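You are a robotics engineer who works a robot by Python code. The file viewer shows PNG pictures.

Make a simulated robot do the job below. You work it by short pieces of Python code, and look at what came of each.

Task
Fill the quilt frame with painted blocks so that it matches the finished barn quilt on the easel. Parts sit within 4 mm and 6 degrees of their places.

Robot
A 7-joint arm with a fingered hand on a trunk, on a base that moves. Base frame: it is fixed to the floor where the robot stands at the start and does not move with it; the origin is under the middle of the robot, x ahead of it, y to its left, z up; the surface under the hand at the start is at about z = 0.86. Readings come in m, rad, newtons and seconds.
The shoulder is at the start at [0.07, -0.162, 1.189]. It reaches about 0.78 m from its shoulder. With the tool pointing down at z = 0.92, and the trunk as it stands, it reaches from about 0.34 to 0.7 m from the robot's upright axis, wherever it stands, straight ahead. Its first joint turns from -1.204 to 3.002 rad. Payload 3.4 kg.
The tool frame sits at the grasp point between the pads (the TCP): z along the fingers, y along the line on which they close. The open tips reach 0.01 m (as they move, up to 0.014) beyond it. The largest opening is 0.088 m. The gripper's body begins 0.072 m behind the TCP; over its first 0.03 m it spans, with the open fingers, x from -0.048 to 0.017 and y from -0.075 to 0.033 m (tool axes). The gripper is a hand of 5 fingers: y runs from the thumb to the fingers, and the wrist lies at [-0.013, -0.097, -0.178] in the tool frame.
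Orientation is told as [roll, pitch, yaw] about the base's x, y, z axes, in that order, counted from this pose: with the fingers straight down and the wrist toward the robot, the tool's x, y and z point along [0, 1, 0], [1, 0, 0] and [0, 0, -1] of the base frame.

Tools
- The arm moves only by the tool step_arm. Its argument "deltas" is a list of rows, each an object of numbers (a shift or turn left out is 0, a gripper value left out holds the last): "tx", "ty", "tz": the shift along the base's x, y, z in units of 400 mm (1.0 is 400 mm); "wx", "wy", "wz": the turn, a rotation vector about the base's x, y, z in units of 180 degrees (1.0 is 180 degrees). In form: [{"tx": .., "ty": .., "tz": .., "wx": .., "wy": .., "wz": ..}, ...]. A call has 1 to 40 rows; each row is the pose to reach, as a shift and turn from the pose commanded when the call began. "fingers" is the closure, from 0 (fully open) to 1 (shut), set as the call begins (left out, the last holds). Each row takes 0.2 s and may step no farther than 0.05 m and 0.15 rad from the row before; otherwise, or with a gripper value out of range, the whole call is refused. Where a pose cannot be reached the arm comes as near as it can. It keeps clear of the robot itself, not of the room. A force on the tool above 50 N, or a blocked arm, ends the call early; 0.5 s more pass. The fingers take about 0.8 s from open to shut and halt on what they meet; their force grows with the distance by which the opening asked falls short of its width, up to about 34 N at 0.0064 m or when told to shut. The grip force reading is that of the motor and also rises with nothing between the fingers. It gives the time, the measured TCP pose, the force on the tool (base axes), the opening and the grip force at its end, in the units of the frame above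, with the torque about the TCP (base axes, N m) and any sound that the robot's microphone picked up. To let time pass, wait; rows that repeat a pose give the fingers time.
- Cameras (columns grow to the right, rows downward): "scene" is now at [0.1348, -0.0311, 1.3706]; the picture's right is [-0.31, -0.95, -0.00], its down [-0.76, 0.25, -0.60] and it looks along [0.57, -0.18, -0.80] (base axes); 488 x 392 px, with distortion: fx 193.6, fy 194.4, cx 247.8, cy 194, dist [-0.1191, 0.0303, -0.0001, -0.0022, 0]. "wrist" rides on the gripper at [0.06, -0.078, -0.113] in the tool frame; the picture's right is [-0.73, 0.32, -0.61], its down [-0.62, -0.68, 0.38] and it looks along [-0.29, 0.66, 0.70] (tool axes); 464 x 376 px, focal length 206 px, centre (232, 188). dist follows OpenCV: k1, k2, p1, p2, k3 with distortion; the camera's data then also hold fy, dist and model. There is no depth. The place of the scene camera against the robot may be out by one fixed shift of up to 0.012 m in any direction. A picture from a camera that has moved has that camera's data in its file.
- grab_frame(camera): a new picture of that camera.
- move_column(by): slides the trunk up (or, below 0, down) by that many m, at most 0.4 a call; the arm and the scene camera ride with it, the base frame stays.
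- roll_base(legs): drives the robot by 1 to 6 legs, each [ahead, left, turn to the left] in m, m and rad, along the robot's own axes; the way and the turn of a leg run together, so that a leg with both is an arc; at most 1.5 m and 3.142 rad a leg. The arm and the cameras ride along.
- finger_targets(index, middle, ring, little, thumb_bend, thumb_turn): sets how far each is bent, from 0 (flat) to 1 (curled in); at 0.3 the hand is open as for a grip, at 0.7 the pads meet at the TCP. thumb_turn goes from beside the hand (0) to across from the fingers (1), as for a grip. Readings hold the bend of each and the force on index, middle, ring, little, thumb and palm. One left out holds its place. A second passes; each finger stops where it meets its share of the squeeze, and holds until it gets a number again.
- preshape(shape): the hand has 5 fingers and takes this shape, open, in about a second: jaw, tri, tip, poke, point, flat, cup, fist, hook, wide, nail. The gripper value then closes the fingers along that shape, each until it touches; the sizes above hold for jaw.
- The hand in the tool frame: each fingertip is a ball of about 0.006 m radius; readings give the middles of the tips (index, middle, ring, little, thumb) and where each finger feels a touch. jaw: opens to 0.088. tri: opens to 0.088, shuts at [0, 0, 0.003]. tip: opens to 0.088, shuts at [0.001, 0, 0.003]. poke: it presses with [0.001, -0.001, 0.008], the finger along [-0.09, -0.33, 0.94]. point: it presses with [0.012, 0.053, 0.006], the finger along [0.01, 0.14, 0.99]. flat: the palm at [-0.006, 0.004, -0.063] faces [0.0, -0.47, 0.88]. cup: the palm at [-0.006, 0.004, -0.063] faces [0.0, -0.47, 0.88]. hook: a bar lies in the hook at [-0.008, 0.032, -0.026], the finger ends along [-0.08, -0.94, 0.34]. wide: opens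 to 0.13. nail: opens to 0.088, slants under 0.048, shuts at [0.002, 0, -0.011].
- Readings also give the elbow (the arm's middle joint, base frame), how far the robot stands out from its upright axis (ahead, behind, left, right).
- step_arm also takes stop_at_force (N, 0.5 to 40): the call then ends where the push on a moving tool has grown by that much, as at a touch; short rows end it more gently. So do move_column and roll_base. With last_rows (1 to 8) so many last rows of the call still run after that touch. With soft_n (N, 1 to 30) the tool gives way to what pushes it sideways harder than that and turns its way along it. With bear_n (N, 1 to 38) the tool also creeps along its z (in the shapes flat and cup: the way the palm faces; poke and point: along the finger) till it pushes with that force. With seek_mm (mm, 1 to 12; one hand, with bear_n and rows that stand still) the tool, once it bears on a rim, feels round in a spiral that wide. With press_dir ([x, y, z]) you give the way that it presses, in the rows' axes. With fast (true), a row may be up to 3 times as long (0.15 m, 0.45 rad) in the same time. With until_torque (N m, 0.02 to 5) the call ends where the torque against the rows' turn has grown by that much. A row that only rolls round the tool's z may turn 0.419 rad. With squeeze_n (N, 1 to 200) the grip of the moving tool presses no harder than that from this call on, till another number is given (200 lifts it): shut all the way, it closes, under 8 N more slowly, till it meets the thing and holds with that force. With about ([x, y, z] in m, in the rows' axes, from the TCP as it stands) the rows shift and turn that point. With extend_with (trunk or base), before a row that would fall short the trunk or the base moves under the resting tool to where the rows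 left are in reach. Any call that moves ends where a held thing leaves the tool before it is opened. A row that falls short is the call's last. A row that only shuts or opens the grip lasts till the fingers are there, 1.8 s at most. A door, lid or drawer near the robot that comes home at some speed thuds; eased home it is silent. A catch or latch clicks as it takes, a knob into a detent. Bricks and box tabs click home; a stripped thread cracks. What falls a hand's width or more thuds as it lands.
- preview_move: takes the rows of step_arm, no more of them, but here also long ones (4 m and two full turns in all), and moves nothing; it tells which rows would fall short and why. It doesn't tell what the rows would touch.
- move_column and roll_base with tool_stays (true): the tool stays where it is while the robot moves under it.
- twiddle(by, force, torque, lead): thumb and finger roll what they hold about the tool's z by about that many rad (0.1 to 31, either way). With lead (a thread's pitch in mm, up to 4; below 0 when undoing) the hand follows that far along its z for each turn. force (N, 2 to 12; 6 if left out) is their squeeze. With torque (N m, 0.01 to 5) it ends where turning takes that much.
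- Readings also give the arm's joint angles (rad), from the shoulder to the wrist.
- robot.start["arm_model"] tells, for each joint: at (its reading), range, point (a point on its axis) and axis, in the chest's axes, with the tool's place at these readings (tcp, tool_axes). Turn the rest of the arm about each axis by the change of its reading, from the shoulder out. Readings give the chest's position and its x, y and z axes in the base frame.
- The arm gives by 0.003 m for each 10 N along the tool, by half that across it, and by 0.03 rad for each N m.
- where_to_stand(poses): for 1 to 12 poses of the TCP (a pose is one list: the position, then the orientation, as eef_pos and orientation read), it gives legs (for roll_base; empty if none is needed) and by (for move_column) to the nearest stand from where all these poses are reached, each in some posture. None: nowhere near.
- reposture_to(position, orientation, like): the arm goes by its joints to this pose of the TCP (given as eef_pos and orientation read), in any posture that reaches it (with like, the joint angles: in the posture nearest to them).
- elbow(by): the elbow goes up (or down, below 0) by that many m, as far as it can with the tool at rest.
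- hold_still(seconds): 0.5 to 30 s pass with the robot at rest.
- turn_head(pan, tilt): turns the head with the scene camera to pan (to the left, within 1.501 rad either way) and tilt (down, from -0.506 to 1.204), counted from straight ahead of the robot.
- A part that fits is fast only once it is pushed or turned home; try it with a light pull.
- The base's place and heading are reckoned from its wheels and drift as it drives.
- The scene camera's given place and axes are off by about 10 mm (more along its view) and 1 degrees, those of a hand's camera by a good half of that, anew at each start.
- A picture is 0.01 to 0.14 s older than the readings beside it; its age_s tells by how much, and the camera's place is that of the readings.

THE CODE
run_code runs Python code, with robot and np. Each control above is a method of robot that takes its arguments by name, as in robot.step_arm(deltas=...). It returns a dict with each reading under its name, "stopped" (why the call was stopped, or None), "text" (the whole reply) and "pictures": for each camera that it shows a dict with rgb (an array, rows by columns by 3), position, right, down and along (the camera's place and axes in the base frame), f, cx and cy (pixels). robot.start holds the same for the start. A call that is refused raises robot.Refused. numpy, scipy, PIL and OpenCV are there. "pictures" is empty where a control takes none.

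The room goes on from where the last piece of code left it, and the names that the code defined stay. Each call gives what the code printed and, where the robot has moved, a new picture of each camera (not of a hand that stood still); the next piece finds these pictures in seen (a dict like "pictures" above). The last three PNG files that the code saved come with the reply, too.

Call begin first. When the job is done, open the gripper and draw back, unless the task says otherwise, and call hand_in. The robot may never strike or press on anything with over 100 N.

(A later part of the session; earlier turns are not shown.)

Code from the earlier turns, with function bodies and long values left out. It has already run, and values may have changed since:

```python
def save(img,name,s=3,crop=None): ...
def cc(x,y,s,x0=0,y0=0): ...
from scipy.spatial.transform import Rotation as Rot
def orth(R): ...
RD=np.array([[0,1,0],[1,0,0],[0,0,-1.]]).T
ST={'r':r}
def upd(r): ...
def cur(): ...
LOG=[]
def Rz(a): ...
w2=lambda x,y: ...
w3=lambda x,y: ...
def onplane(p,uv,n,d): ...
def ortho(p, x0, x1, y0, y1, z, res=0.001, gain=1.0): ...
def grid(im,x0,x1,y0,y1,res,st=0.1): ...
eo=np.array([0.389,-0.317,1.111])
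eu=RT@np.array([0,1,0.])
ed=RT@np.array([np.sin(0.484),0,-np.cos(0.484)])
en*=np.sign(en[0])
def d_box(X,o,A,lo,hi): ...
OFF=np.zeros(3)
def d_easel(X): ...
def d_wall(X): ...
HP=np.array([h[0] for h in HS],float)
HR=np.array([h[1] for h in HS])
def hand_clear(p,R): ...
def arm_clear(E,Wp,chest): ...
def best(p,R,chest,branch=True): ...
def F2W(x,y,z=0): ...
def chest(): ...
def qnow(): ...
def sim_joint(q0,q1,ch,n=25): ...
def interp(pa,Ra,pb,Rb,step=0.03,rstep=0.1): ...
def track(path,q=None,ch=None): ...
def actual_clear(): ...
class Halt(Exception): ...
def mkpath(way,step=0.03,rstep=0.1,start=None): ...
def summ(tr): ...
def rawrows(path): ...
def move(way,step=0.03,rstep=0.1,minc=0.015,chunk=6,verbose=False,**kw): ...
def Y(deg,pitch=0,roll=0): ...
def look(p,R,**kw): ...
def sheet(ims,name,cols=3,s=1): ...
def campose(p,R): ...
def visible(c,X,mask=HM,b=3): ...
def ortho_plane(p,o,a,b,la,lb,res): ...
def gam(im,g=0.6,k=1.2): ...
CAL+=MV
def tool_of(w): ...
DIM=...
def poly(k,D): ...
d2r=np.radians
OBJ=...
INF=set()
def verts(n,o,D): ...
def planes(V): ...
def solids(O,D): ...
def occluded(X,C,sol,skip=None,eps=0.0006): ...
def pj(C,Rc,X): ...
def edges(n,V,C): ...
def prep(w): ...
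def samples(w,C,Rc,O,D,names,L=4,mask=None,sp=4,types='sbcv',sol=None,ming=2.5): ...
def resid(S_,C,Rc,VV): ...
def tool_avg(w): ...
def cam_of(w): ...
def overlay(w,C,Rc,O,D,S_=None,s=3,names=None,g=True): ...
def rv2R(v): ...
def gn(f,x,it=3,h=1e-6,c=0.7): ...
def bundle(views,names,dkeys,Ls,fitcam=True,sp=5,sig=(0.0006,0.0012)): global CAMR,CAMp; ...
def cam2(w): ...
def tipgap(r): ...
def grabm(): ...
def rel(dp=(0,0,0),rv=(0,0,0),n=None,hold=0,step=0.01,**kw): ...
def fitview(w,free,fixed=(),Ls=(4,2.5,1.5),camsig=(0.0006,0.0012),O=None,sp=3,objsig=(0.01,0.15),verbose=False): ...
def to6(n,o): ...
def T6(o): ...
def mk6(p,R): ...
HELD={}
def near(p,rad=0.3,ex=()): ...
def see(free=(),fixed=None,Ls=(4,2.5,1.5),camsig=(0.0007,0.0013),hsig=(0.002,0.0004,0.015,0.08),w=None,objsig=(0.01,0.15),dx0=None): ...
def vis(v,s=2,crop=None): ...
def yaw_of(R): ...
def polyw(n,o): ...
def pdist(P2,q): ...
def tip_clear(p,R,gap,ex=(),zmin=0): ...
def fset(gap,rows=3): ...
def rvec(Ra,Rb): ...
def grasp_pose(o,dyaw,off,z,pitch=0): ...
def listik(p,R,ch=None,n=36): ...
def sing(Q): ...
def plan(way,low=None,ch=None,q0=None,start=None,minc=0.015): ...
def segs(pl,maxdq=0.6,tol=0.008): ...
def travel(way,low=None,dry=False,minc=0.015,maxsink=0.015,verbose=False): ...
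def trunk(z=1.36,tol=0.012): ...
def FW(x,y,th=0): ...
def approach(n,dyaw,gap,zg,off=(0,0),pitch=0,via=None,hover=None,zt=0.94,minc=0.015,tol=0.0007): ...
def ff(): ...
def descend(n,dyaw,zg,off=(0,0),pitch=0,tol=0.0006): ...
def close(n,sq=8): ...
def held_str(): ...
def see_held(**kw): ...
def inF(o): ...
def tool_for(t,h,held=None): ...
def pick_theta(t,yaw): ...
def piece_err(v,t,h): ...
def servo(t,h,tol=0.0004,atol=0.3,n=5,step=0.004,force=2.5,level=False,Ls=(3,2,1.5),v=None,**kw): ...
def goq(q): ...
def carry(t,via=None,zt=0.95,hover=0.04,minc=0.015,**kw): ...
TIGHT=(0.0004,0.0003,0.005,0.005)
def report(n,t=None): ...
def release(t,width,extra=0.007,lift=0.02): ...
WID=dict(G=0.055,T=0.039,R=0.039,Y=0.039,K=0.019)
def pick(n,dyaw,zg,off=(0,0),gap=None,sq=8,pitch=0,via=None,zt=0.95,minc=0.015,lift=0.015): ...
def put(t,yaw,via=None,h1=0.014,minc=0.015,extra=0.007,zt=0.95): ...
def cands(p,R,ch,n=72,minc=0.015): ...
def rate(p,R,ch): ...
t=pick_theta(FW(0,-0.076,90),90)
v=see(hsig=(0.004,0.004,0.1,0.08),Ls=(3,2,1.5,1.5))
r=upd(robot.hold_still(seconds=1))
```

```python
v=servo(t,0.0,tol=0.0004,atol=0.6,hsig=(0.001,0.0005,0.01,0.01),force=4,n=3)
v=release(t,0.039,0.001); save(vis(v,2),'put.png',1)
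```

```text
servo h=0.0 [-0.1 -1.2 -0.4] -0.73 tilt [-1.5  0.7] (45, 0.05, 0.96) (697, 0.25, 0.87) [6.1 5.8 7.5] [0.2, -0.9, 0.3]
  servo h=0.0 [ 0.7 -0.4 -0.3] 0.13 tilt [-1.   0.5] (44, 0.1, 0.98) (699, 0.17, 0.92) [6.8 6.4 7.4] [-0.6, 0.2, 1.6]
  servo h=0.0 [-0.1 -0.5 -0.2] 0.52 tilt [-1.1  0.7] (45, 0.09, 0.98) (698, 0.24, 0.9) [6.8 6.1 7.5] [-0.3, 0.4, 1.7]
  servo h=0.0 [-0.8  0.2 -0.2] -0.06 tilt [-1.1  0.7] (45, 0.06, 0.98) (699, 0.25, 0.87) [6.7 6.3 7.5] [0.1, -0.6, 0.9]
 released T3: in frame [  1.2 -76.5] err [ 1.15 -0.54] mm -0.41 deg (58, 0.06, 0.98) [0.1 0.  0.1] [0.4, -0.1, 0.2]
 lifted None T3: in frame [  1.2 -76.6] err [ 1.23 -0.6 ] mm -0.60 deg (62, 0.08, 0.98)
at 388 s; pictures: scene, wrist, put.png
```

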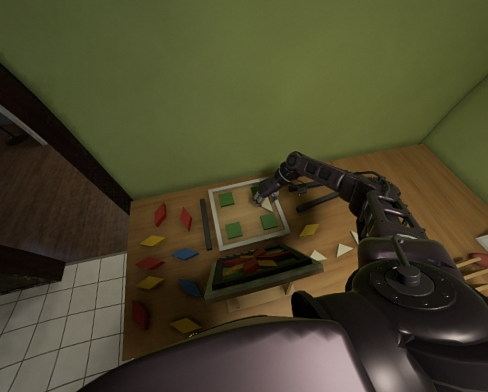

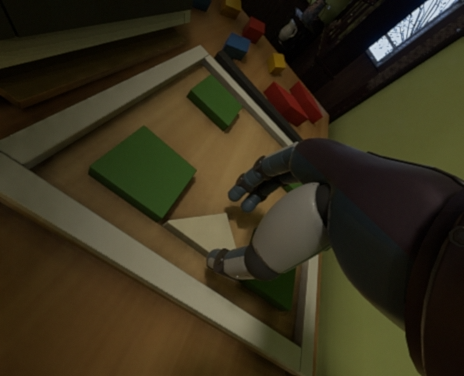

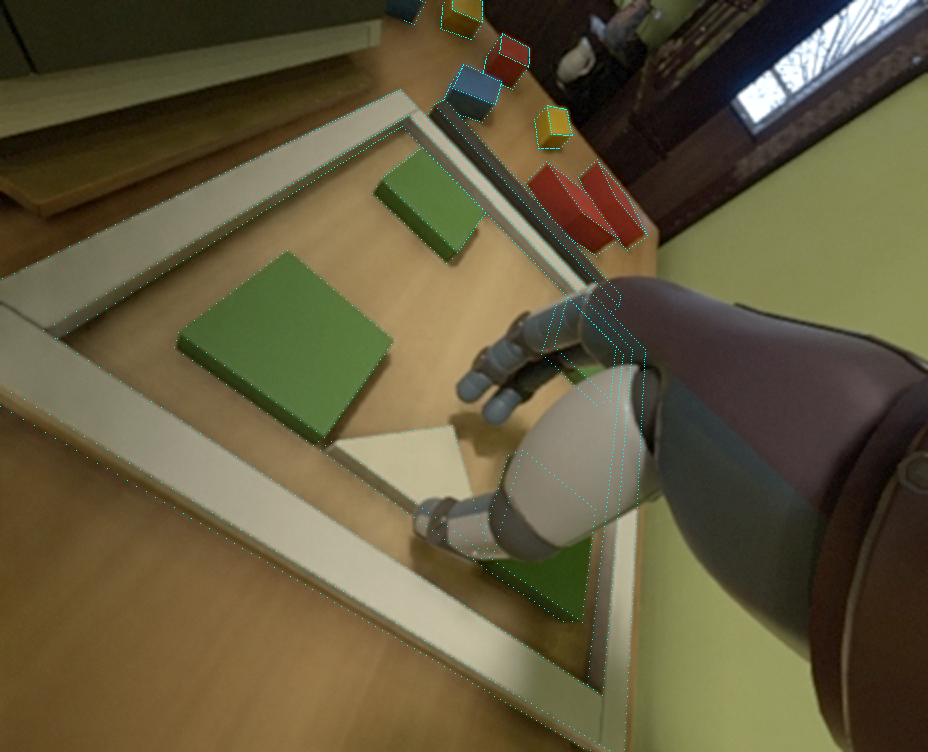

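```python
def watch(n=3,dt=2):
    for k in range(n):
        upd(robot.hold_still(seconds=dt)); v=see(hsig=(0.003,0.002,0.05,0.08))
        print('  watch',(v['h'][0]*1000).round(1),np.degrees(Rot.from_matrix(RD@v['h'][1]).as_euler('xyz')).round(1),ff(),round(tipgap(ST['r']),4),v['info'].get(HELD['n']))
    return v
p,R=grasp_pose(OBJ['T4'],180,(0,0),0.8705)
for ch in (chest(),chest()-[0,0,0.04]): print(rate(p,R,ch))
travel([(np.r_[cur()[0][:2],0.96],cur()[1]),(np.array([0.60,-0.46,0.96]),Y(70))])
trunk(1.325)
pick('T4',180,0.8705,gap=0.049,sq=5,pitch=-0.015,lift=0.006)
v=watch(); print(qnow(),chest())
```

```text
[(0.65, [0.4, 1.1, -1.5, 0.5, 2.7, -1.3, -2.7]), (0.49, [0.6, 1.5, -1.5, 1.0, 2.7, -1.2, -2.5])]
[(0.4, [0.4, 1.3, -1.3, 0.8, 2.6, -1.3, -2.6]), (0.77, [-0.9, 1.5, 0.1, 1.1, 2.5, -1.3, -2.4])]
 appr T4 (56, 0.08, 0.98) [ -0.8   0.2 -63.6] [-0.04  0.02 -0.12]
 appr T4 (66, 0.12, 1.0) [ 0.6  0.7 -0.4] [-0.04  0.01  0.01]
 appr T4 (66, 0.12, 1.0) [ 0.1 -0.5  0.3] [ 0.04 -0.01  0.08]
 down None [ 0.4423 -0.5976  0.871 ] [0.  0.1 0. ] [-0.3, -0.1, 0.7] [-0.2 -0.2]
 down None [ 0.4443 -0.5972  0.8698] [0. 0. 0.] [0.6, -0.4, -0.8] [-0.  0.]
 down None [ 0.4424 -0.598   0.8708] [0.1 0.  0. ] [-0.4, -0.1, -0.4] [ 0.2 -0.1]
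 down None [ 0.4441 -0.5976  0.8708] [0.  0.1 0.1] [0.2, 0.4, 0.1] [-0.2  0. ]
 closed 0.033 0.0354 5.2 [2.4 2.7 5. ] [0.5, -0.5, -0.3] moved [-0.4 -1. ] 0.0 (54, 0.21, 1.0) [[0.0081, 0.0182, 0.0032], [-0.0075, 0.017, 0.0035], None, None, [0.0001, -0.0207, 0.0028]]
 held0 p=[ 1.  -1.4 11. ] rpy=[  0.1  -0.8 179.9]
 held1 p=[ 0.8 -1.3 11. ] rpy=[   1.2    0.1 -179.8] (50, 0.17, 0.96) [2.4 2.6 5.1]
 ** shifted in hand 0.00027792169394445424 0.025853409326836573
  watch [ 0.5 -0.9 11.4] [  2.4   0.3 179.5] [2.4 2.6 5.1] 0.0354 (54, 0.08, 1.0)
  watch [ 1.1 -1.5 10.6] [ -1.4  -3.3 179.1] [2.6 2.  4.6] 0.0356 (56, 0.39, 0.79)
  watch [ 0.4 -2.  10.4] [  -0.7   -3.3 -178.3] [2.3 2.6 4.8] 0.0358 (54, 0.43, 0.7)
[-0.054  1.234 -0.508  0.834  2.211 -1.393 -2.429] [ 0.2194 -0.0943  1.3249]
at 415 s; pictures: scene, wrist, pick.png
```

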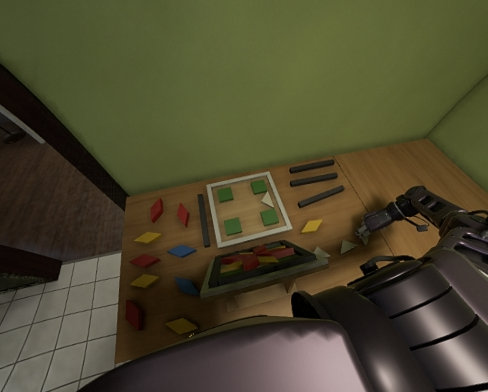

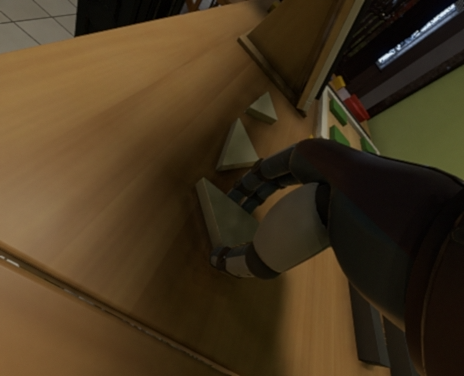

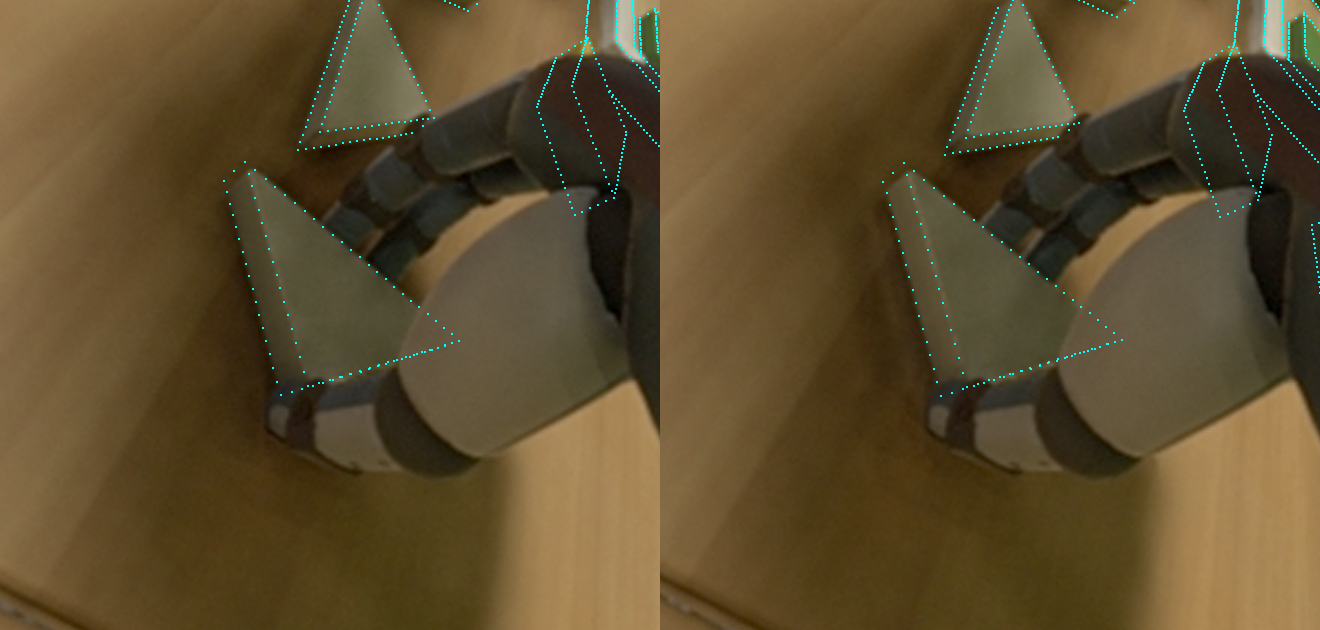

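```python
HELD['p']=np.array([0.0009,-0.0014,0.011]); HELD['R']=orth(RD.T@Rot.from_euler('xyz',d2r([0.1,-0.8,179.9])).as_matrix())
def put(t,yaw,via=None,h1=0.014,minc=0.015,extra=0.007,zt=0.95,hs=TIGHT,go=True):
    t=pick_theta(t,yaw); n=HELD['n']; ST['t']=t
    if go: carry(t,via,minc=minc,zt=zt)
    v=see(Ls=(5,3,1.5),hsig=(0.002,0.001,0.02,0.08)); d=np.linalg.norm(v['h'][0]-HELD['p']); da=np.linalg.norm(rvec(v['h'][1],HELD['R']))
    print(' in hand change',((v['h'][0]-HELD['p'])*1000).round(1),round(np.degrees(da),1),round(tipgap(ST['r']),4))
    if d>0.002 or da>0.05: raise Halt('moved in hand')
    v=servo(t,h1,tol=0.001,atol=0.6,step=0.012,hsig=hs,force=3.5)
    if v.get('stopped'): raise Halt('touch')
    v=servo(t,0.002,tol=0.0007,atol=0.6,v=v,hsig=hs,force=3.5)
    if v.get('stopped'): raise Halt('touch')
    v=servo(t,0.0001,tol=0.00035,atol=0.4,v=v,hsig=hs,force=4,n=7)
    v=release(t,WID[n[0]],extra); save(vis(v,2),'put.png',1); return v
travel([(np.r_[cur()[0][:2],0.93],cur()[1]),(np.array([0.60,-0.46,0.95]),Y(75))])
trunk(1.36)
v=put(FW(0,0.076,-90),90)
print(qnow(),chest(),actual_clear())
```

```text
in hand change [ 0.3 -0.1  0. ] 2.0 0.0345
  servo h=14.0 [ -0.6   0.4 -53.3] 0.49 tilt [0.1 0.4] (55, 0.26, 0.87) (355, 0.16, 0.95) [2.  1.8 3.5] [-0.7, 0.2, -0.7]
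  servo h=14.0 [ 1.5 -0.9 -0.1] 0.01 tilt [0.2 0.5] (55, 0.23, 0.82) (335, 0.22, 0.99) [2.  1.7 3.7] [0.8, 0.2, -0.5]
  servo h=14.0 [-1.2  0.3 -1.1] -0.28 tilt [0.1 0.3] (54, 0.11, 1.0) (334, 0.23, 0.97) [1.9 1.5 3.4] [-0.1, -0.1, -0.7]
  servo h=14.0 [0.4 0.7 0.2] 0.23 tilt [0.2 0.3] (55, 0.11, 0.96) (342, 0.26, 0.96) [1.9 1.6 3.5] [0.4, 0.0, 0.2]
  servo h=2.0 [  0.4   0.7 -11.8] 0.23 tilt [0.2 0.3] (55, 0.11, 0.96) (342, 0.26, 0.96) [1.9 1.6 3.5] [0.4, 0.0, 0.2]
  servo h=2.0 [-0.2 -0.   0.1] -0.28 tilt [0.2 0.4] (55, 0.09, 0.96) (336, 0.25, 0.94) [1.9 1.6 3.3] [0.1, 0.5, 0.2]
  servo h=0.1 [-0.2 -0.  -1.8] -0.28 tilt [0.2 0.4] (55, 0.09, 0.96) (336, 0.25, 0.94) [1.9 1.6 3.3] [0.1, 0.5, 0.2]
  servo h=0.1 [-0.1  0.6  0.5] 0.48 tilt [0.3 0.6] (55, 0.22, 0.85) (337, 0.29, 0.94) [1.9 1.5 3.5] [-0.6, -0.4, 0.3]
  servo h=0.1 [-0.3  0.1  0.5] 0.05 tilt [0.3 0.2] (55, 0.38, 0.73) (338, 0.28, 0.91) [1.9 1.4 3.4] [-0.7, -1.1, 1.6]
 released T4: in frame [-0.  75.2] err [-0.01 -0.8 ] mm -1.73 deg (57, 0.15, 0.88) [0.1 0.9 0.1] [0.7, -0.7, -0.1]
 lifted None T4: in frame [ 0.2 75. ] err [ 0.17 -1.02] mm -1.84 deg (67, 0.08, 0.96)
[ 0.916  0.557 -1.48   1.236  1.778 -0.77  -1.183] [ 0.2197 -0.0928  1.3637] (np.float64(0.08296272958185771), np.float64(0.12218132106072407), np.float64(0.0976338724508899))
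at 435 s; pictures: scene, wrist, put.png
```

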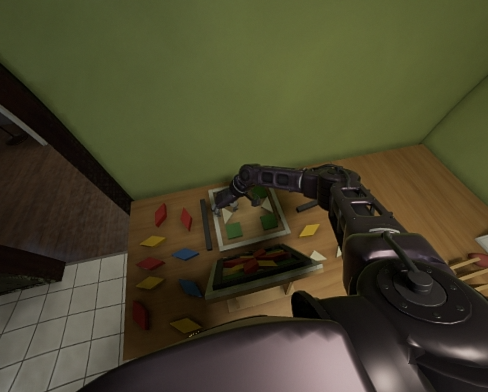

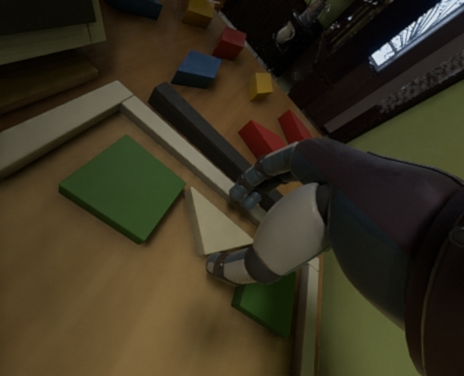

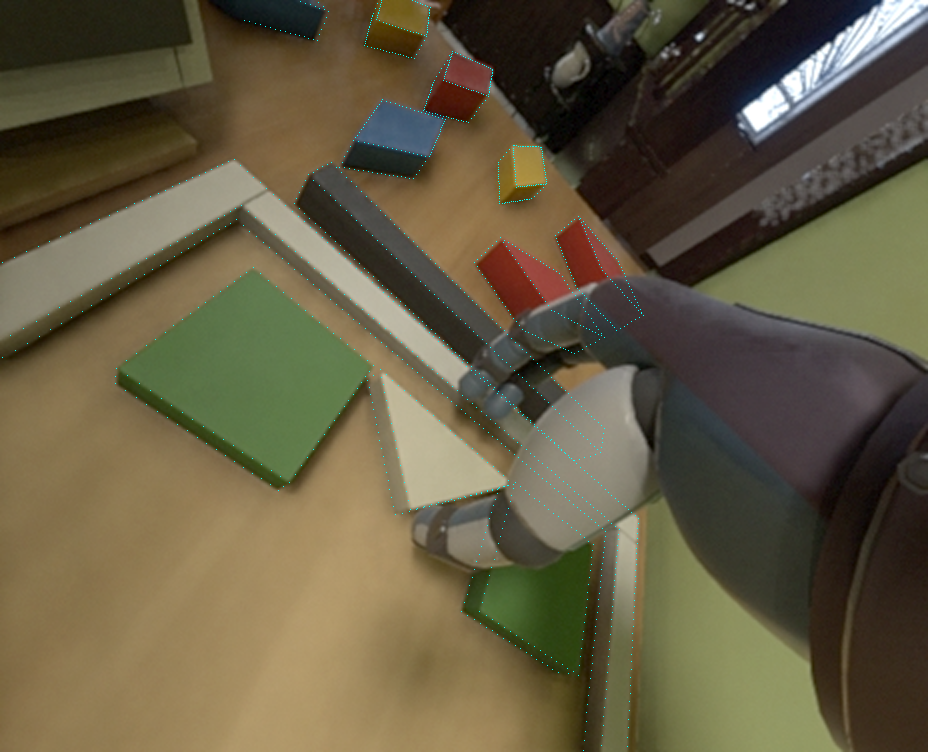

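```python
def nominal():
    M={}
    for k in range(4):
        R2=Rz(k*np.pi/2)[:2,:2]; a=k*np.pi/2
        M[f'Gm{k}']=np.r_[R2@[.0676,.0676],0]; M[f'Tm{k}']=np.r_[R2@[.0758,0],a+np.pi]
        M[f'Ym{k}']=np.r_[R2@(0.05174*np.array([np.cos(np.pi/8),np.sin(np.pi/8)])),a+np.pi/8]
        M[f'Rm{k}']=np.r_[R2@(0.05174*np.array([np.cos(np.pi/8),-np.sin(np.pi/8)])),a-np.pi/8]
        M[f'Km{k}']=np.r_[R2@[.1056,.010],a+np.pi/2]
    return M
MO=nominal(); INF|=set(MO); MO['F']=np.zeros(3)
# easel axes: model +x = up the slope, model z = face normal
ER=np.c_[-ed,np.cross(en,-ed),en]; Ec=eo+eu*0.132+ed*0.132
mviews=[CAL[3],CAL[4],CAL[5],CAL[6]]
solM=[s for s in solids(MO,DIM) if s[0]!='E']
def camE(w,Ec,ER):
    C,Rc=cam2(w); return ER.T@(C-Ec)+[0,0,DIM['ft']],ER.T@Rc
nm=[n for n in MO if n[0] in 'RYKF']
for L in (7,5,4,3,2,1.5):
    SSm=[samples(w,*camE(w,Ec,ER),MO,DIM,nm,L=L,sol=solM,types='sc',ming=1.5) for w in mviews]; VV={n:verts(n,MO[n],DIM) for n in nm}
    def f(x):
        r_=np.concatenate([resid(s,*camE(w,Ec+x[:3],rv2R(x[3:])@ER),VV)*np.sqrt(s['w']) for w,s in zip(mviews,SSm)]); return r_,len(r_)
    x,H=gn(f,np.zeros(6),3,c=L/3); Ec=Ec+x[:3]; ER=rv2R(x[3:])@ER; print(L,x*1000,np.median(abs(f(np.zeros(6))[0])))
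print(Ec,ER,'top right',Ec+ER@[.132,.132,0],Ec+ER@[.132,-.132,0],eo)
_s=solids
def solids(O,D): return [s for s in _s(O,D) if not(s[0]=='E' and 'Km0' in O)]
sheet([overlay(w,*camE(w,Ec,ER),MO,DIM,s=3)[0:850,0:800] for w in mviews[1:3]],'a.png',2)
```

```text
7 [ 1.8142 -0.3999  1.3909 -3.2493 -0.7675 -6.3217] 0.442249584620112
5 [ 0.2415  0.0424  0.0246  1.0675 -2.2163 -4.843 ] 0.2743757311089361
4 [-0.0008  0.0633 -0.0579  0.9275 -0.0835 -1.4306] 0.2538824686661376
3 [-0.0565  0.101  -0.1169  0.7967  0.0264 -1.0455] 0.23351232774572056
2 [-0.0481  0.0858 -0.1357  0.4954 -0.2708 -0.6916] 0.211829856712932
1.5 [-0.0257  0.0666 -0.0682  0.2559 -0.1532 -0.5098] 0.19560135344114957
[ 0.4585 -0.1881  0.9952] [[-0.4675 -0.0619  0.8818]
 [ 0.0286 -0.9981 -0.0549]
 [ 0.8835 -0.0005  0.4683]] top right [ 0.3886 -0.3161  1.1118] [ 0.405  -0.0526  1.1119] [ 0.389 -0.317  1.111]
at 435 s; pictures: a.png
```

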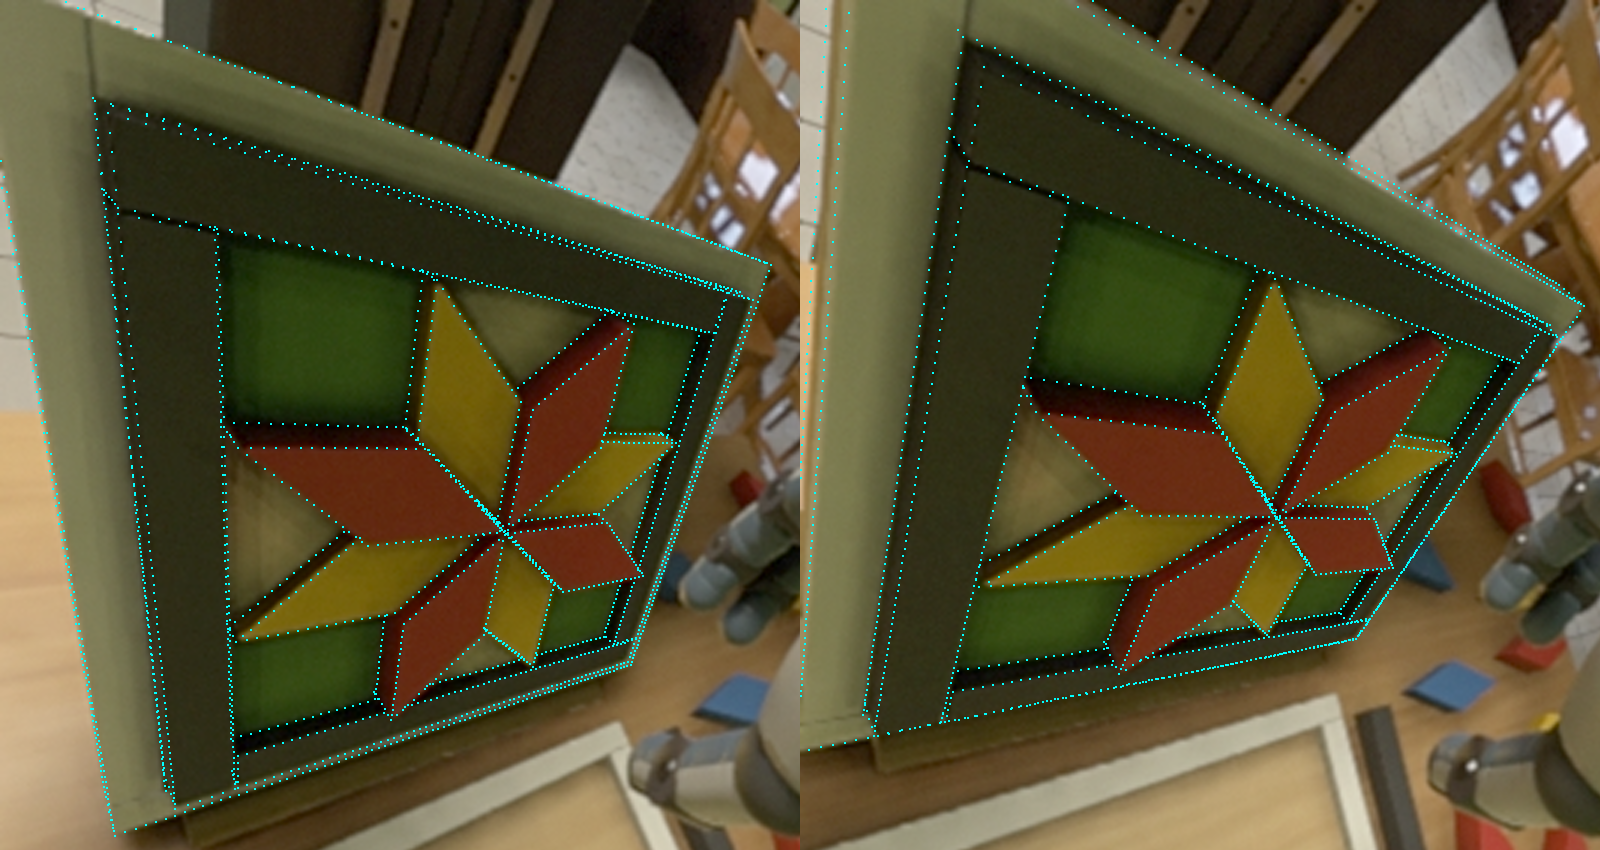

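```python
eo=Ec+ER@[.132,.132,0]; eu=-ER[:,1]; ed=-ER[:,0]; en=ER[:,2]; EA=np.c_[eu,ed,en]; RE=Rz(np.arctan2(en[1],en[0]))
wl=LOG[[i for i,w in enumerate(LOG) if w is ST['v']['w']][0]]
def d_easel(X):
    X=np.asarray(X)-OFF
    a=d_box(X,eo,EA,np.array([0,0,-0.024]),np.array([0.265,0.265,0.001]))
    b=d_box(X,eo,EA,np.array([0.016,0.016,-0.02]),np.array([0.249,0.249,0.012]))
    b2=d_box(X,eo,EA,np.array([0.036,0.036,-0.02]),np.array([0.229,0.229,0.019]))
    c=d_box(X,np.array([0.354,-0.2935,0.86]),RE,np.array([0,0,0]),np.array([0.08,0.225,0.17]))
    d=d_box(X,np.array([0.354,-0.2935,0.86]),RE,np.array([0,0,0]),np.array([0.185,0.225,0.02]))
    return np.minimum.reduce([a,b,b2,c,d])
print(onplane(dict(position=ST['v']['C'],right=ST['v']['Rc'][:,0],down=ST['v']['Rc'][:,1],along=ST['v']['Rc'][:,2],f=206.2,cx=232.,cy=188.),[cc(196,150,2),cc(0,228,2)],[0,0,1],0.86))
for n in ('T1','T2'):
    for k in (0,180):
        p,R=grasp_pose(OBJ[n],k,(0,0),0.871); print(n,round(np.degrees(yaw_of(R))),np.round(hand_clear(p,R),3),*rate(p,R,chest()))
for nm_,x in (('tri',-.076),('bar',-.106)):
    for yaw in (0,180):
        t=FW(x,0); R=Y(yaw-2.7); p=np.r_[t[:2],0.883 if nm_=='tri' else 0.891]; print(nm_,yaw,np.round(hand_clear(p,R),3),(d_easel(p+HP@R.T)-HR).round(3),*rate(p,R,chest()))
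```

```text
[[ 0.5395 -0.0806  0.86  ]
 [ 0.5361 -0.159   0.86  ]]
T1 -12 [0.01  0.344] (0.34, [-0.8, 1.1, -0.4, 2.0, -0.4, -0.7, 1.6]) (0.57, [-0.9, 0.5, 0.4, 2.3, 0.3, -0.8, 0.4])
T1 168 [0.041 0.248] (0.0, [1.1, 1.0, -2.2, 1.6, 1.8, -1.0, -2.5]) (0.14, [1.4, 1.2, -2.3, 1.9, 1.7, -1.2, -2.4])
T2 5 [0.132 0.345] (0.0, [-0.8, 0.6, 0.5, 1.7, 1.3, -0.6, -0.8]) (0.0, [-0.8, 0.4, 0.8, 1.9, 1.2, -1.0, -0.7])
T2 -175 [0.134 0.256] (0.32, [1.1, 0.1, 2.3, 1.5, -2.0, -0.8, 1.8]) (0.3, [1.4, 0.1, 2.3, 1.7, -2.1, -0.8, 1.6])
tri 0 [0.014 0.187] [0.014 0.028 0.036 0.054 0.064 0.033 0.019 0.036 0.088 0.088 0.022] None (0.59, [1.3, 0.7, -2.3, 2.1, 0.1, -1.2, 2.1])
tri 180 [0.021 0.092] [0.184 0.145 0.106 0.072 0.04  0.098 0.171 0.187 0.021 0.021 0.09 ] (0.17, [1.3, 0.3, -2.3, 1.1, 2.2, -1.2, -2.6]) (0.18, [1.5, 0.4, -2.3, 1.4, 2.2, -1.2, -2.5])
bar 0 [-0.009  0.217] [-0.009  0.005  0.013  0.032  0.046  0.009 -0.004  0.014  0.061  0.061  0.009] None (1.65, [1.4, 0.7, -2.4, 2.2, 0.1, -1.3, 2.2])
bar 180 [0.009 0.122] [0.162 0.122 0.083 0.049 0.018 0.077 0.148 0.164 0.009 0.009 0.062] (0.09, [1.3, 0.4, -2.3, 1.3, 2.1, -1.1, -2.5]) (0.13, [1.4, 0.5, -2.3, 1.5, 2.1, -1.2, -2.3])
at 435 s; pictures: none, as the robot has not moved
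```

```python
p,R=grasp_pose(OBJ['T1'],180,(0,0),0.8705,-0.015)
viaT=[(np.array([0.66,-0.3,0.96]),Y(100)),(np.array([0.60,-0.42,0.96]),Y(150))]
pc,Rc=cur()
pl=travel([(np.r_[pc[:2],0.95],Rc)]+viaT+[(np.r_[p[:2],0.95],R)],low=(p,R),dry=True)
if pl['cost']<4:
    pick('T1',180,0.8705,gap=0.049,sq=6,pitch=-0.015,lift=0.008,via=viaT); print(qnow(),chest(),actual_clear())
```

```text
[ 0.691 -0.152  0.926] [ 1.18  0.58 -1.88  1.32  2.11 -0.58 -1.24] 0.4 -0.0 0.084
   [ 0.691 -0.152  0.95 ] [ 1.29  0.59 -2.    1.4   2.18 -0.54 -1.22] 0.11 0.0 0.097
   [ 0.665 -0.275  0.958] [ 1.39  0.81 -2.15  1.38  2.49 -0.75 -1.76] 0.54 0.001 0.095
   [ 0.622 -0.375  0.96 ] [ 1.42  0.86 -2.24  1.22  2.42 -1.18 -2.35] 0.59 0.003 0.093
   [ 0.6  -0.42  0.96] [ 1.48  0.85 -2.38  1.2   2.35 -1.28 -2.64] 0.3 0.001 0.093
   [ 0.496 -0.412  0.953] [ 1.4   1.13 -2.23  1.69  1.92 -1.23 -2.47] 0.49 0.002 0.042
   [ 0.445 -0.408  0.95 ] [ 1.38  1.21 -2.28  1.88  1.76 -1.2  -2.42] 0.19 0.0 0.041
  low [ 1.02  1.06 -2.07  1.6   1.73 -1.1  -2.52] 2.31
 appr T1 (54, 0.07, 1.0) [ -0.4   0.7 -64. ] [-0.09  0.13  0.11]
 appr T1 (54, 0.11, 0.93) [ 0.3 -1.  -0.1] [-0.13  0.02  0.18]
 appr T1 (57, 0.09, 0.96) [-0.2  0.3 -0.3] [ 0.3  -0.12 -0.4 ]
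 down None [ 0.4449 -0.4092  0.8698] [0.1 0.1 0. ] [0.3, 0.3, -0.7] [-0.2  0.1]
 down None [ 0.4436 -0.4085  0.8714] [0.  0.  0.1] [0.4, -0.7, -0.1] [0.1 0. ]
 down None [ 0.4448 -0.4078  0.8697] [0. 0. 0.] [0.3, -0.3, 0.9] [ 0. -0.]
 down None [ 0.4451 -0.4087  0.8704] [0. 0. 0.] [0.1, 0.5, 0.2] [-0.1  0. ]
 closed 0.0341 0.0336 6.2 [2.7 2.7 5.7] [0.2, 0.6, -0.9] moved [ 1.1 -0.1] 0.2 (49, 0.12, 0.69) [[0.0066, 0.0176, 0.0028], [-0.0062, 0.0186, 0.003], None, None, [-0.0005, -0.0201, 0.0022]]
 held0 p=[-0.2 -0.7 10.3] rpy=[  -0.    -1.  -179.7]
 held1 p=[ 0.2 -1.  10.3] rpy=[ -1.1  -2.1 179.8] (50, 0.13, 0.98) [2.8 2.8 5.6]
 ** shifted in hand 0.0005608719634977763 0.02767825855584754
[ 1.082  1.065 -2.129  1.63   1.751 -1.091 -2.499] [ 0.2189 -0.0937  1.3661] (np.float64(0.09886809875358853), np.float64(0.04101210005557602), np.float64(0.24483951006417176))
at 456 s; pictures: scene, wrist, pick.png
```

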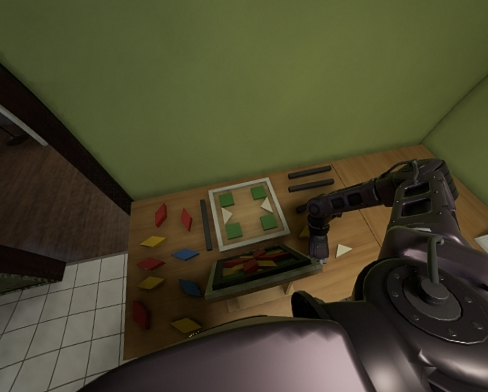

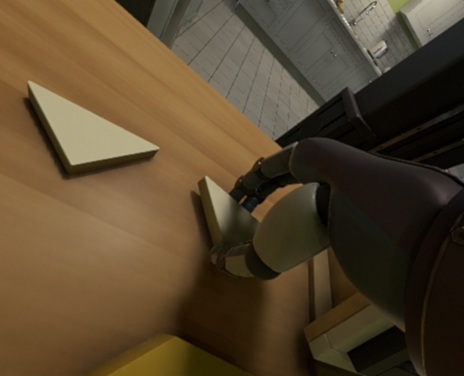

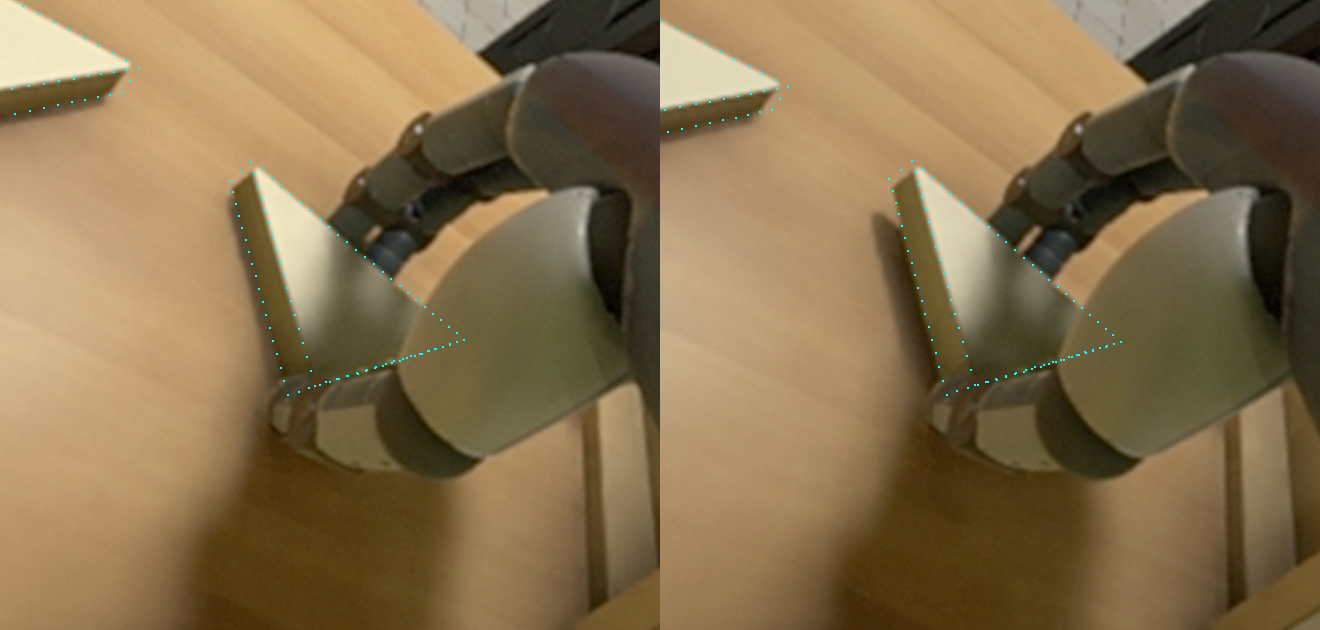

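```python
def sethold(p,rpy): HELD['p']=np.array(p)/1000; HELD['R']=orth(RD.T@Rot.from_euler('xyz',d2r(rpy)).as_matrix())
sethold([0.1,-0.9,10.4],[0,-1.0,180])
v=put(FW(-0.0762,0,0),180,via=[(np.array([0.60,-0.41,0.95]),Y(165)),(np.array([0.63,-0.32,0.95]),Y(175))])
print(qnow(),chest(),actual_clear())
```

```text
in hand change [ 0.4 -0.1 -0.5] 1.6 0.034
  servo h=14.0 [ -1.    0.5 -53.3] 0.36 tilt [-0.2 -0.2] (54, 0.31, 0.72) (345, 0.22, 0.92) [3. 3. 6.] [-0.4, 0.5, -0.4]
  servo h=14.0 [ 0.1 -0.8 -0.9] -0.61 tilt [ 0.2 -0.1] (53, 0.24, 0.98) (320, 0.29, 0.89) [2.6 3.2 5.8] [0.0, -0.3, -1.0]
  servo h=14.0 [0.1 0.2 0.7] 0.21 tilt [ 0.1 -0. ] (52, 0.2, 0.98) (330, 0.33, 0.82) [2.6 3.1 5.9] [0.5, 0.7, 0.0]
  servo h=2.0 [  0.1   0.2 -11.3] 0.21 tilt [ 0.1 -0. ] (52, 0.2, 0.98) (330, 0.33, 0.82) [2.6 3.1 5.9] [0.5, 0.7, 0.0]
  servo h=2.0 [ 0.7 -0.3  0.2] -0.11 tilt [ 0.3 -0.2] (49, 0.21, 0.9) (324, 0.32, 0.77) [2.8 3.1 6. ] [-0.7, 0.2, -0.6]
  servo h=2.0 [-0.3  0.6 -0.3] -0.13 tilt [ 0.2 -0.2] (51, 0.18, 0.9) (321, 0.32, 0.81) [2.8 3.1 5.9] [0.1, -0.1, -0.1]
  servo h=0.1 [-0.3  0.6 -2.2] -0.13 tilt [ 0.2 -0.2] (51, 0.18, 0.9) (321, 0.32, 0.81) [2.8 3.1 5.9] [0.1, -0.1, -0.1]
  servo h=0.1 [ 0.5 -1.  -0.1] 0.19 tilt [-0.1 -0.1] (51, 0.16, 0.86) (328, 0.32, 0.79) [2.8 3.1 6. ] [0.5, 0.6, 1.6]
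  servo h=0.1 [0.  0.7 0. ] 0.1 tilt [-0.2 -0.2] (50, 0.23, 0.86) (332, 0.31, 0.77) [2.9 3.1 6. ] [-0.5, 0.7, 1.1]
  servo h=0.1 [-0.4  0.3 -0.1] -0.38 tilt [-0.1 -0.1] (53, 0.23, 0.77) (323, 0.32, 0.8) [3.1 3.2 6. ] [0.3, -1.3, 0.0]
  servo h=0.1 [-0.6 -0.1 -0. ] 0.12 tilt [ 0.  -0.1] (53, 0.2, 0.75) (327, 0.33, 0.83) [2.9 3.1 6.1] [0.3, -0.7, 0.5]
  servo h=0.1 [ 0.3 -0.   0.1] 0.09 tilt [-0.1 -0.1] (53, 0.29, 0.85) (327, 0.4, 0.76) [2.6 2.8 6.1] [0.7, 0.7, 1.3]
 released T1: in frame [-77.3   0. ] err [-1.07  0.01] mm 0.49 deg (54, 0.17, 0.8) [0.  2.2 0.5] [1.0, 0.7, 1.3]
 lifted None T1: in frame [-77.2   0.2] err [-1.04  0.17] mm 0.46 deg (67, 0.13, 0.79)
[ 1.281  0.367 -2.215  1.162  2.14  -1.267 -2.508] [ 0.2212 -0.091   1.3634] (np.float64(0.13830205209245044), np.float64(0.032292949577468), np.float64(0.08976740993009873))
at 476 s; pictures: scene, wrist, put.png
```

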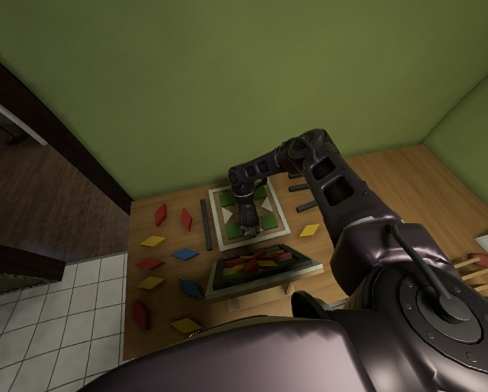

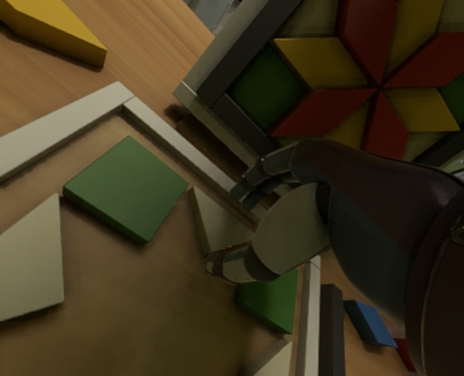

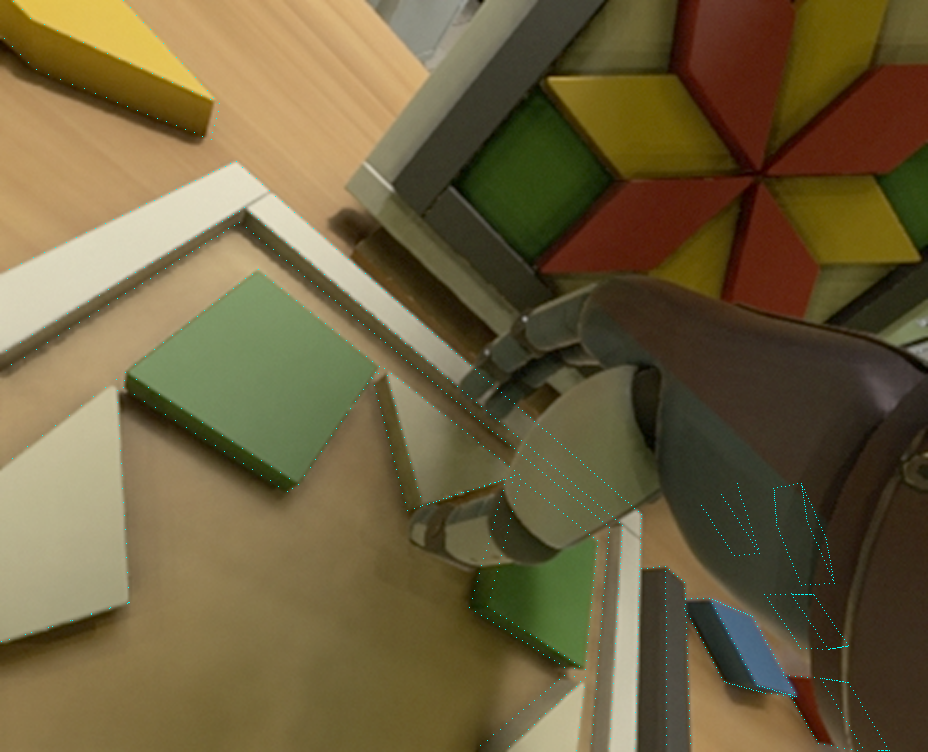

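```python
p,R=grasp_pose(OBJ['T2'],180,(0,0),0.8705,-0.015)
viaT=[(np.array([0.63,-0.32,0.95]),Y(175)),(np.array([0.58,-0.42,0.95]),Y(170))]
pc,Rc=cur()
listik(p,R)
try: pl=travel([(np.r_[pc[:2],0.95],Rc)]+viaT+[(np.r_[p[:2],0.95],R)],low=(p,R),dry=True)
except Halt as e: print(e)
```

```text
[ 0.76 -0.11  1.72  1.45 -1.45 -1.33  1.7 ] [ 0.5  -0.24  1.14] 0.08 0.023
[ 0.86 -0.09  1.87  1.45 -1.57 -1.21  1.69] [ 0.52 -0.25  1.16] 0.21 0.048
[ 0.96 -0.05  2.02  1.45 -1.69 -1.08  1.7 ] [ 0.54 -0.26  1.18] 0.33 0.07
[ 1.05  0.01  2.16  1.45 -1.83 -0.96  1.73] [ 0.55 -0.28  1.2 ] 0.41 0.089
[ 1.14  0.07  2.29  1.45 -1.99 -0.84  1.78] [ 0.56 -0.29  1.22] 0.27 0.106
[ 1.22  0.15  2.42  1.45 -2.17 -0.73  1.87] [ 0.57 -0.31  1.24] 0.14 0.119
[ 1.15  1.12 -2.3   1.45 -1.45  1.09  0.2 ] [ 0.42 -0.52  1.28] 0.26 0.147
[ 0.93  1.18 -1.96  1.45 -1.58  1.21  0.21] [ 0.4  -0.53  1.27] 0.2 0.147
[ 0.76 -0.11  1.72  1.45  1.69  1.33 -1.44] [ 0.5  -0.24  1.14] 0.08 0.023
[ 0.86 -0.09  1.87  1.45  1.57  1.21 -1.45] [ 0.52 -0.25  1.16] 0.21 0.048
[ 0.96 -0.05  2.02  1.45  1.45  1.08 -1.44] [ 0.54 -0.26  1.18] 0.33 0.07
[ 1.05  0.01  2.16  1.45  1.31  0.96 -1.41] [ 0.55 -0.28  1.2 ] 0.41 0.089
[ 1.14  0.07  2.29  1.45  1.16  0.84 -1.36] [ 0.56 -0.29  1.22] 0.27 0.106
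[ 1.22  0.15  2.42  1.45  0.97  0.73 -1.28] [ 0.57 -0.31  1.24] 0.14 0.119
   [ 0.609 -0.226  0.95 ] [ 1.46  0.4  -2.32  1.35  2.24 -1.23 -2.47] 0.19 -0.001 0.034
   [ 0.63 -0.32  0.95] [ 1.5   0.52 -2.44  1.22  2.3  -1.26 -2.71] 0.24 0.001 0.055
   [ 0.556 -0.435  0.95 ] [ 1.5   0.92 -2.4   1.42  2.05 -1.26 -2.76] 0.4 0.001 0.067
   [ 0.435 -0.512  0.95 ] [ 1.39  1.35 -2.28  1.73  1.58 -1.33 -2.87] 0.47 0.004 0.083
  low [ 1.15  1.12 -2.3   1.45  1.69 -1.09 -2.94] 7.96
at 476 s; pictures: none, as the robot has not moved
```

```python
pick('T2',0,0.8706,off=(0,-0.002),gap=0.046,sq=5,pitch=0,lift=0.003,via=[(np.array([0.64,-0.32,0.95]),Y(160)),(np.array([0.62,-0.44,0.95]),Y(60))])
v=ST['v']; r=rel((0,0,0),(0,0,d2r(-50)),hold=1); print(r['stopped'],qnow(),'short' in r['text'])
v=see(hsig=(0.002,0.002,0.03,0.05)); po,Ro=T6(v['O']['T2']); print(po)
r=rel((0,0,0.8601-po[2]),hold=2,stop_at_force=3.5)
fset(0.046,4); HELD.clear(); OBJ['T2']=np.r_[po[:2],np.arctan2(Ro[1,0],Ro[0,0])]
rel((0,0,0.03),step=0.006,hold=1); v=see(['T2']); OBJ['T2']=v['O']['T2']; print(OBJ['T2'],v['info'])
```

```text
appr T2 (75, 0.08, 1.0) [  0.1  -0.6 -64.5] [-0.17  0.   -0.2 ]
 appr T2 (62, 0.07, 0.98) [-0.3 -0.5 -0.2] [ 0.25 -0.04 -0.09]
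 down None [ 0.4336 -0.5124  0.8705] [0.  0.1 0. ] [-0.2, 0.4, -0.3] [-0.  0.]
 closed 0.0281 0.0295 5.2 [3.  2.6 5. ] [-0.8, -0.2, 0.2] moved [-0.4 -1.1] -1.0 (42, 0.05, 0.98) [[0.0042, 0.0157, 0.0025], [-0.0039, 0.0167, 0.0031], None, None, [0.0008, -0.018, 0.0031]]
 held0 p=[-0.9  1.6 10.6] rpy=[ 0.  -0.  -0.7]
 held1 p=[-1.   1.6 10.6] rpy=[-0.1 -0.1 -0.9] (41, 0.05, 1.0) [3.  2.7 4.9]
None [-0.595  0.14   0.632  1.918  0.243 -0.862  0.339] False
[ 0.4336 -0.5136  0.8626]
[ 0.4337 -0.5137 -0.797 ] {'T2': (60, 0.07, 1.0), 'K3': (112, 0.19, 0.96), 'K2': (198, 0.15, 0.99), 'Y4': (148, 0.04, 0.99)}
at 503 s; pictures: scene, wrist, pick.png
```

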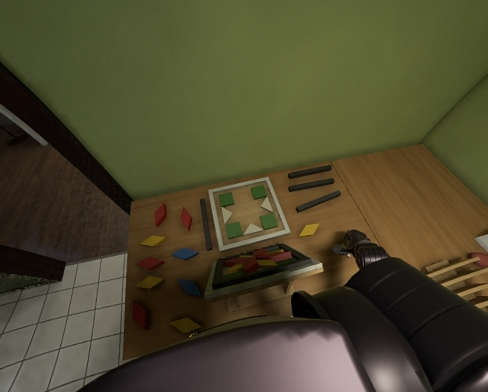

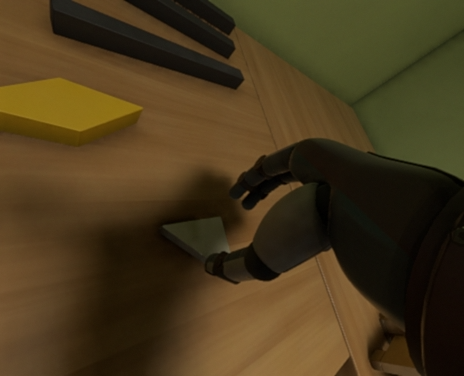

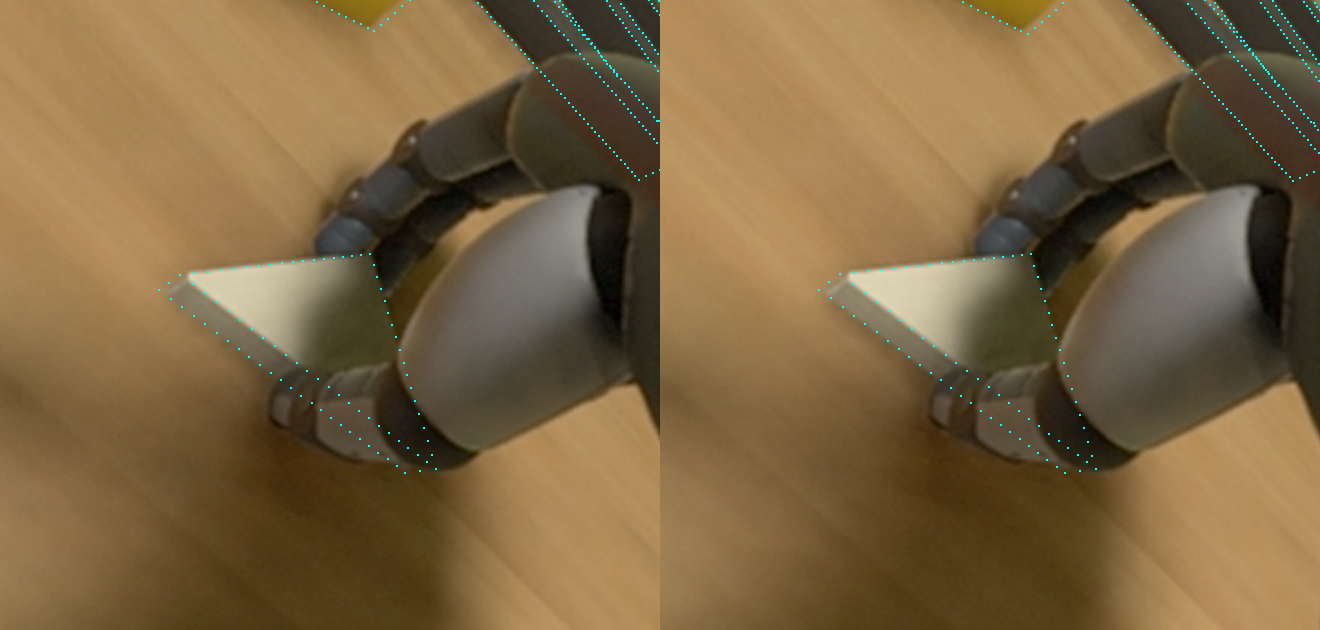

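```python
pc,Rc=cur()
pick('T2',180,0.8705,gap=0.049,sq=6,pitch=-0.015,lift=0.008,via=[(np.r_[pc[:2],0.95],Rc),(np.array([0.5,-0.5,0.95]),Y(40))]); print(qnow(),chest(),actual_clear())
```

```text
appr T2 (55, 0.06, 1.0) [ -0.5   0.7 -64.3] [-0.14 -0.03  0.15]
 appr T2 (66, 0.11, 0.98) [-0.6 -1.   0.2] [-0.11 -0.13  0.14]
 appr T2 (66, 0.09, 1.0) [0.8 0.8 0.1] [0.41 0.33 0.19]
 appr T2 (66, 0.11, 0.98) [-0.2  0.1  0.1] [-0.2  -0.09 -0.4 ]
 down None [ 0.4333 -0.5133  0.8703] [0. 0. 0.] [0.5, -0.6, 0.2] [0.5 0.3]
 down None [ 0.4341 -0.514   0.8712] [0.  0.  0.1] [0.7, -0.8, 0.7] [-0.4 -0.4]
 down None [ 0.4336 -0.5143  0.8708] [0. 0. 0.] [0.5, -0.3, -0.5] [0.1 0.5]
 closed 0.0322 0.0353 5.7 [2.7 3.2 5.8] [0.4, 0.5, -0.3] moved [ 0.8 -1.5] -0.6 (54, 0.14, 0.98) [[0.0079, 0.017, 0.0033], [-0.0065, 0.0173, 0.0031], None, None, [0.0005, -0.0207, 0.0035]]
 held0 p=[-0.1 -1.4 10.8] rpy=[  0.5  -1.  179.4]
 held1 p=[ 0.4 -1.9 10.8] rpy=[ -0.6  -2.1 179.1] (54, 0.14, 0.98) [2.6 3.4 6.1]
 ** shifted in hand 0.0007047385984142258 0.027471643964991632
[ 1.011  1.23  -2.128  1.237  2.286 -1.075 -2.78 ] [ 0.2195 -0.0933  1.3653] (np.float64(0.16841386580565595), np.float64(0.14146371658688073), np.float64(0.2683305911770233))
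at 528 s; pictures: scene, wrist, pick.png
```

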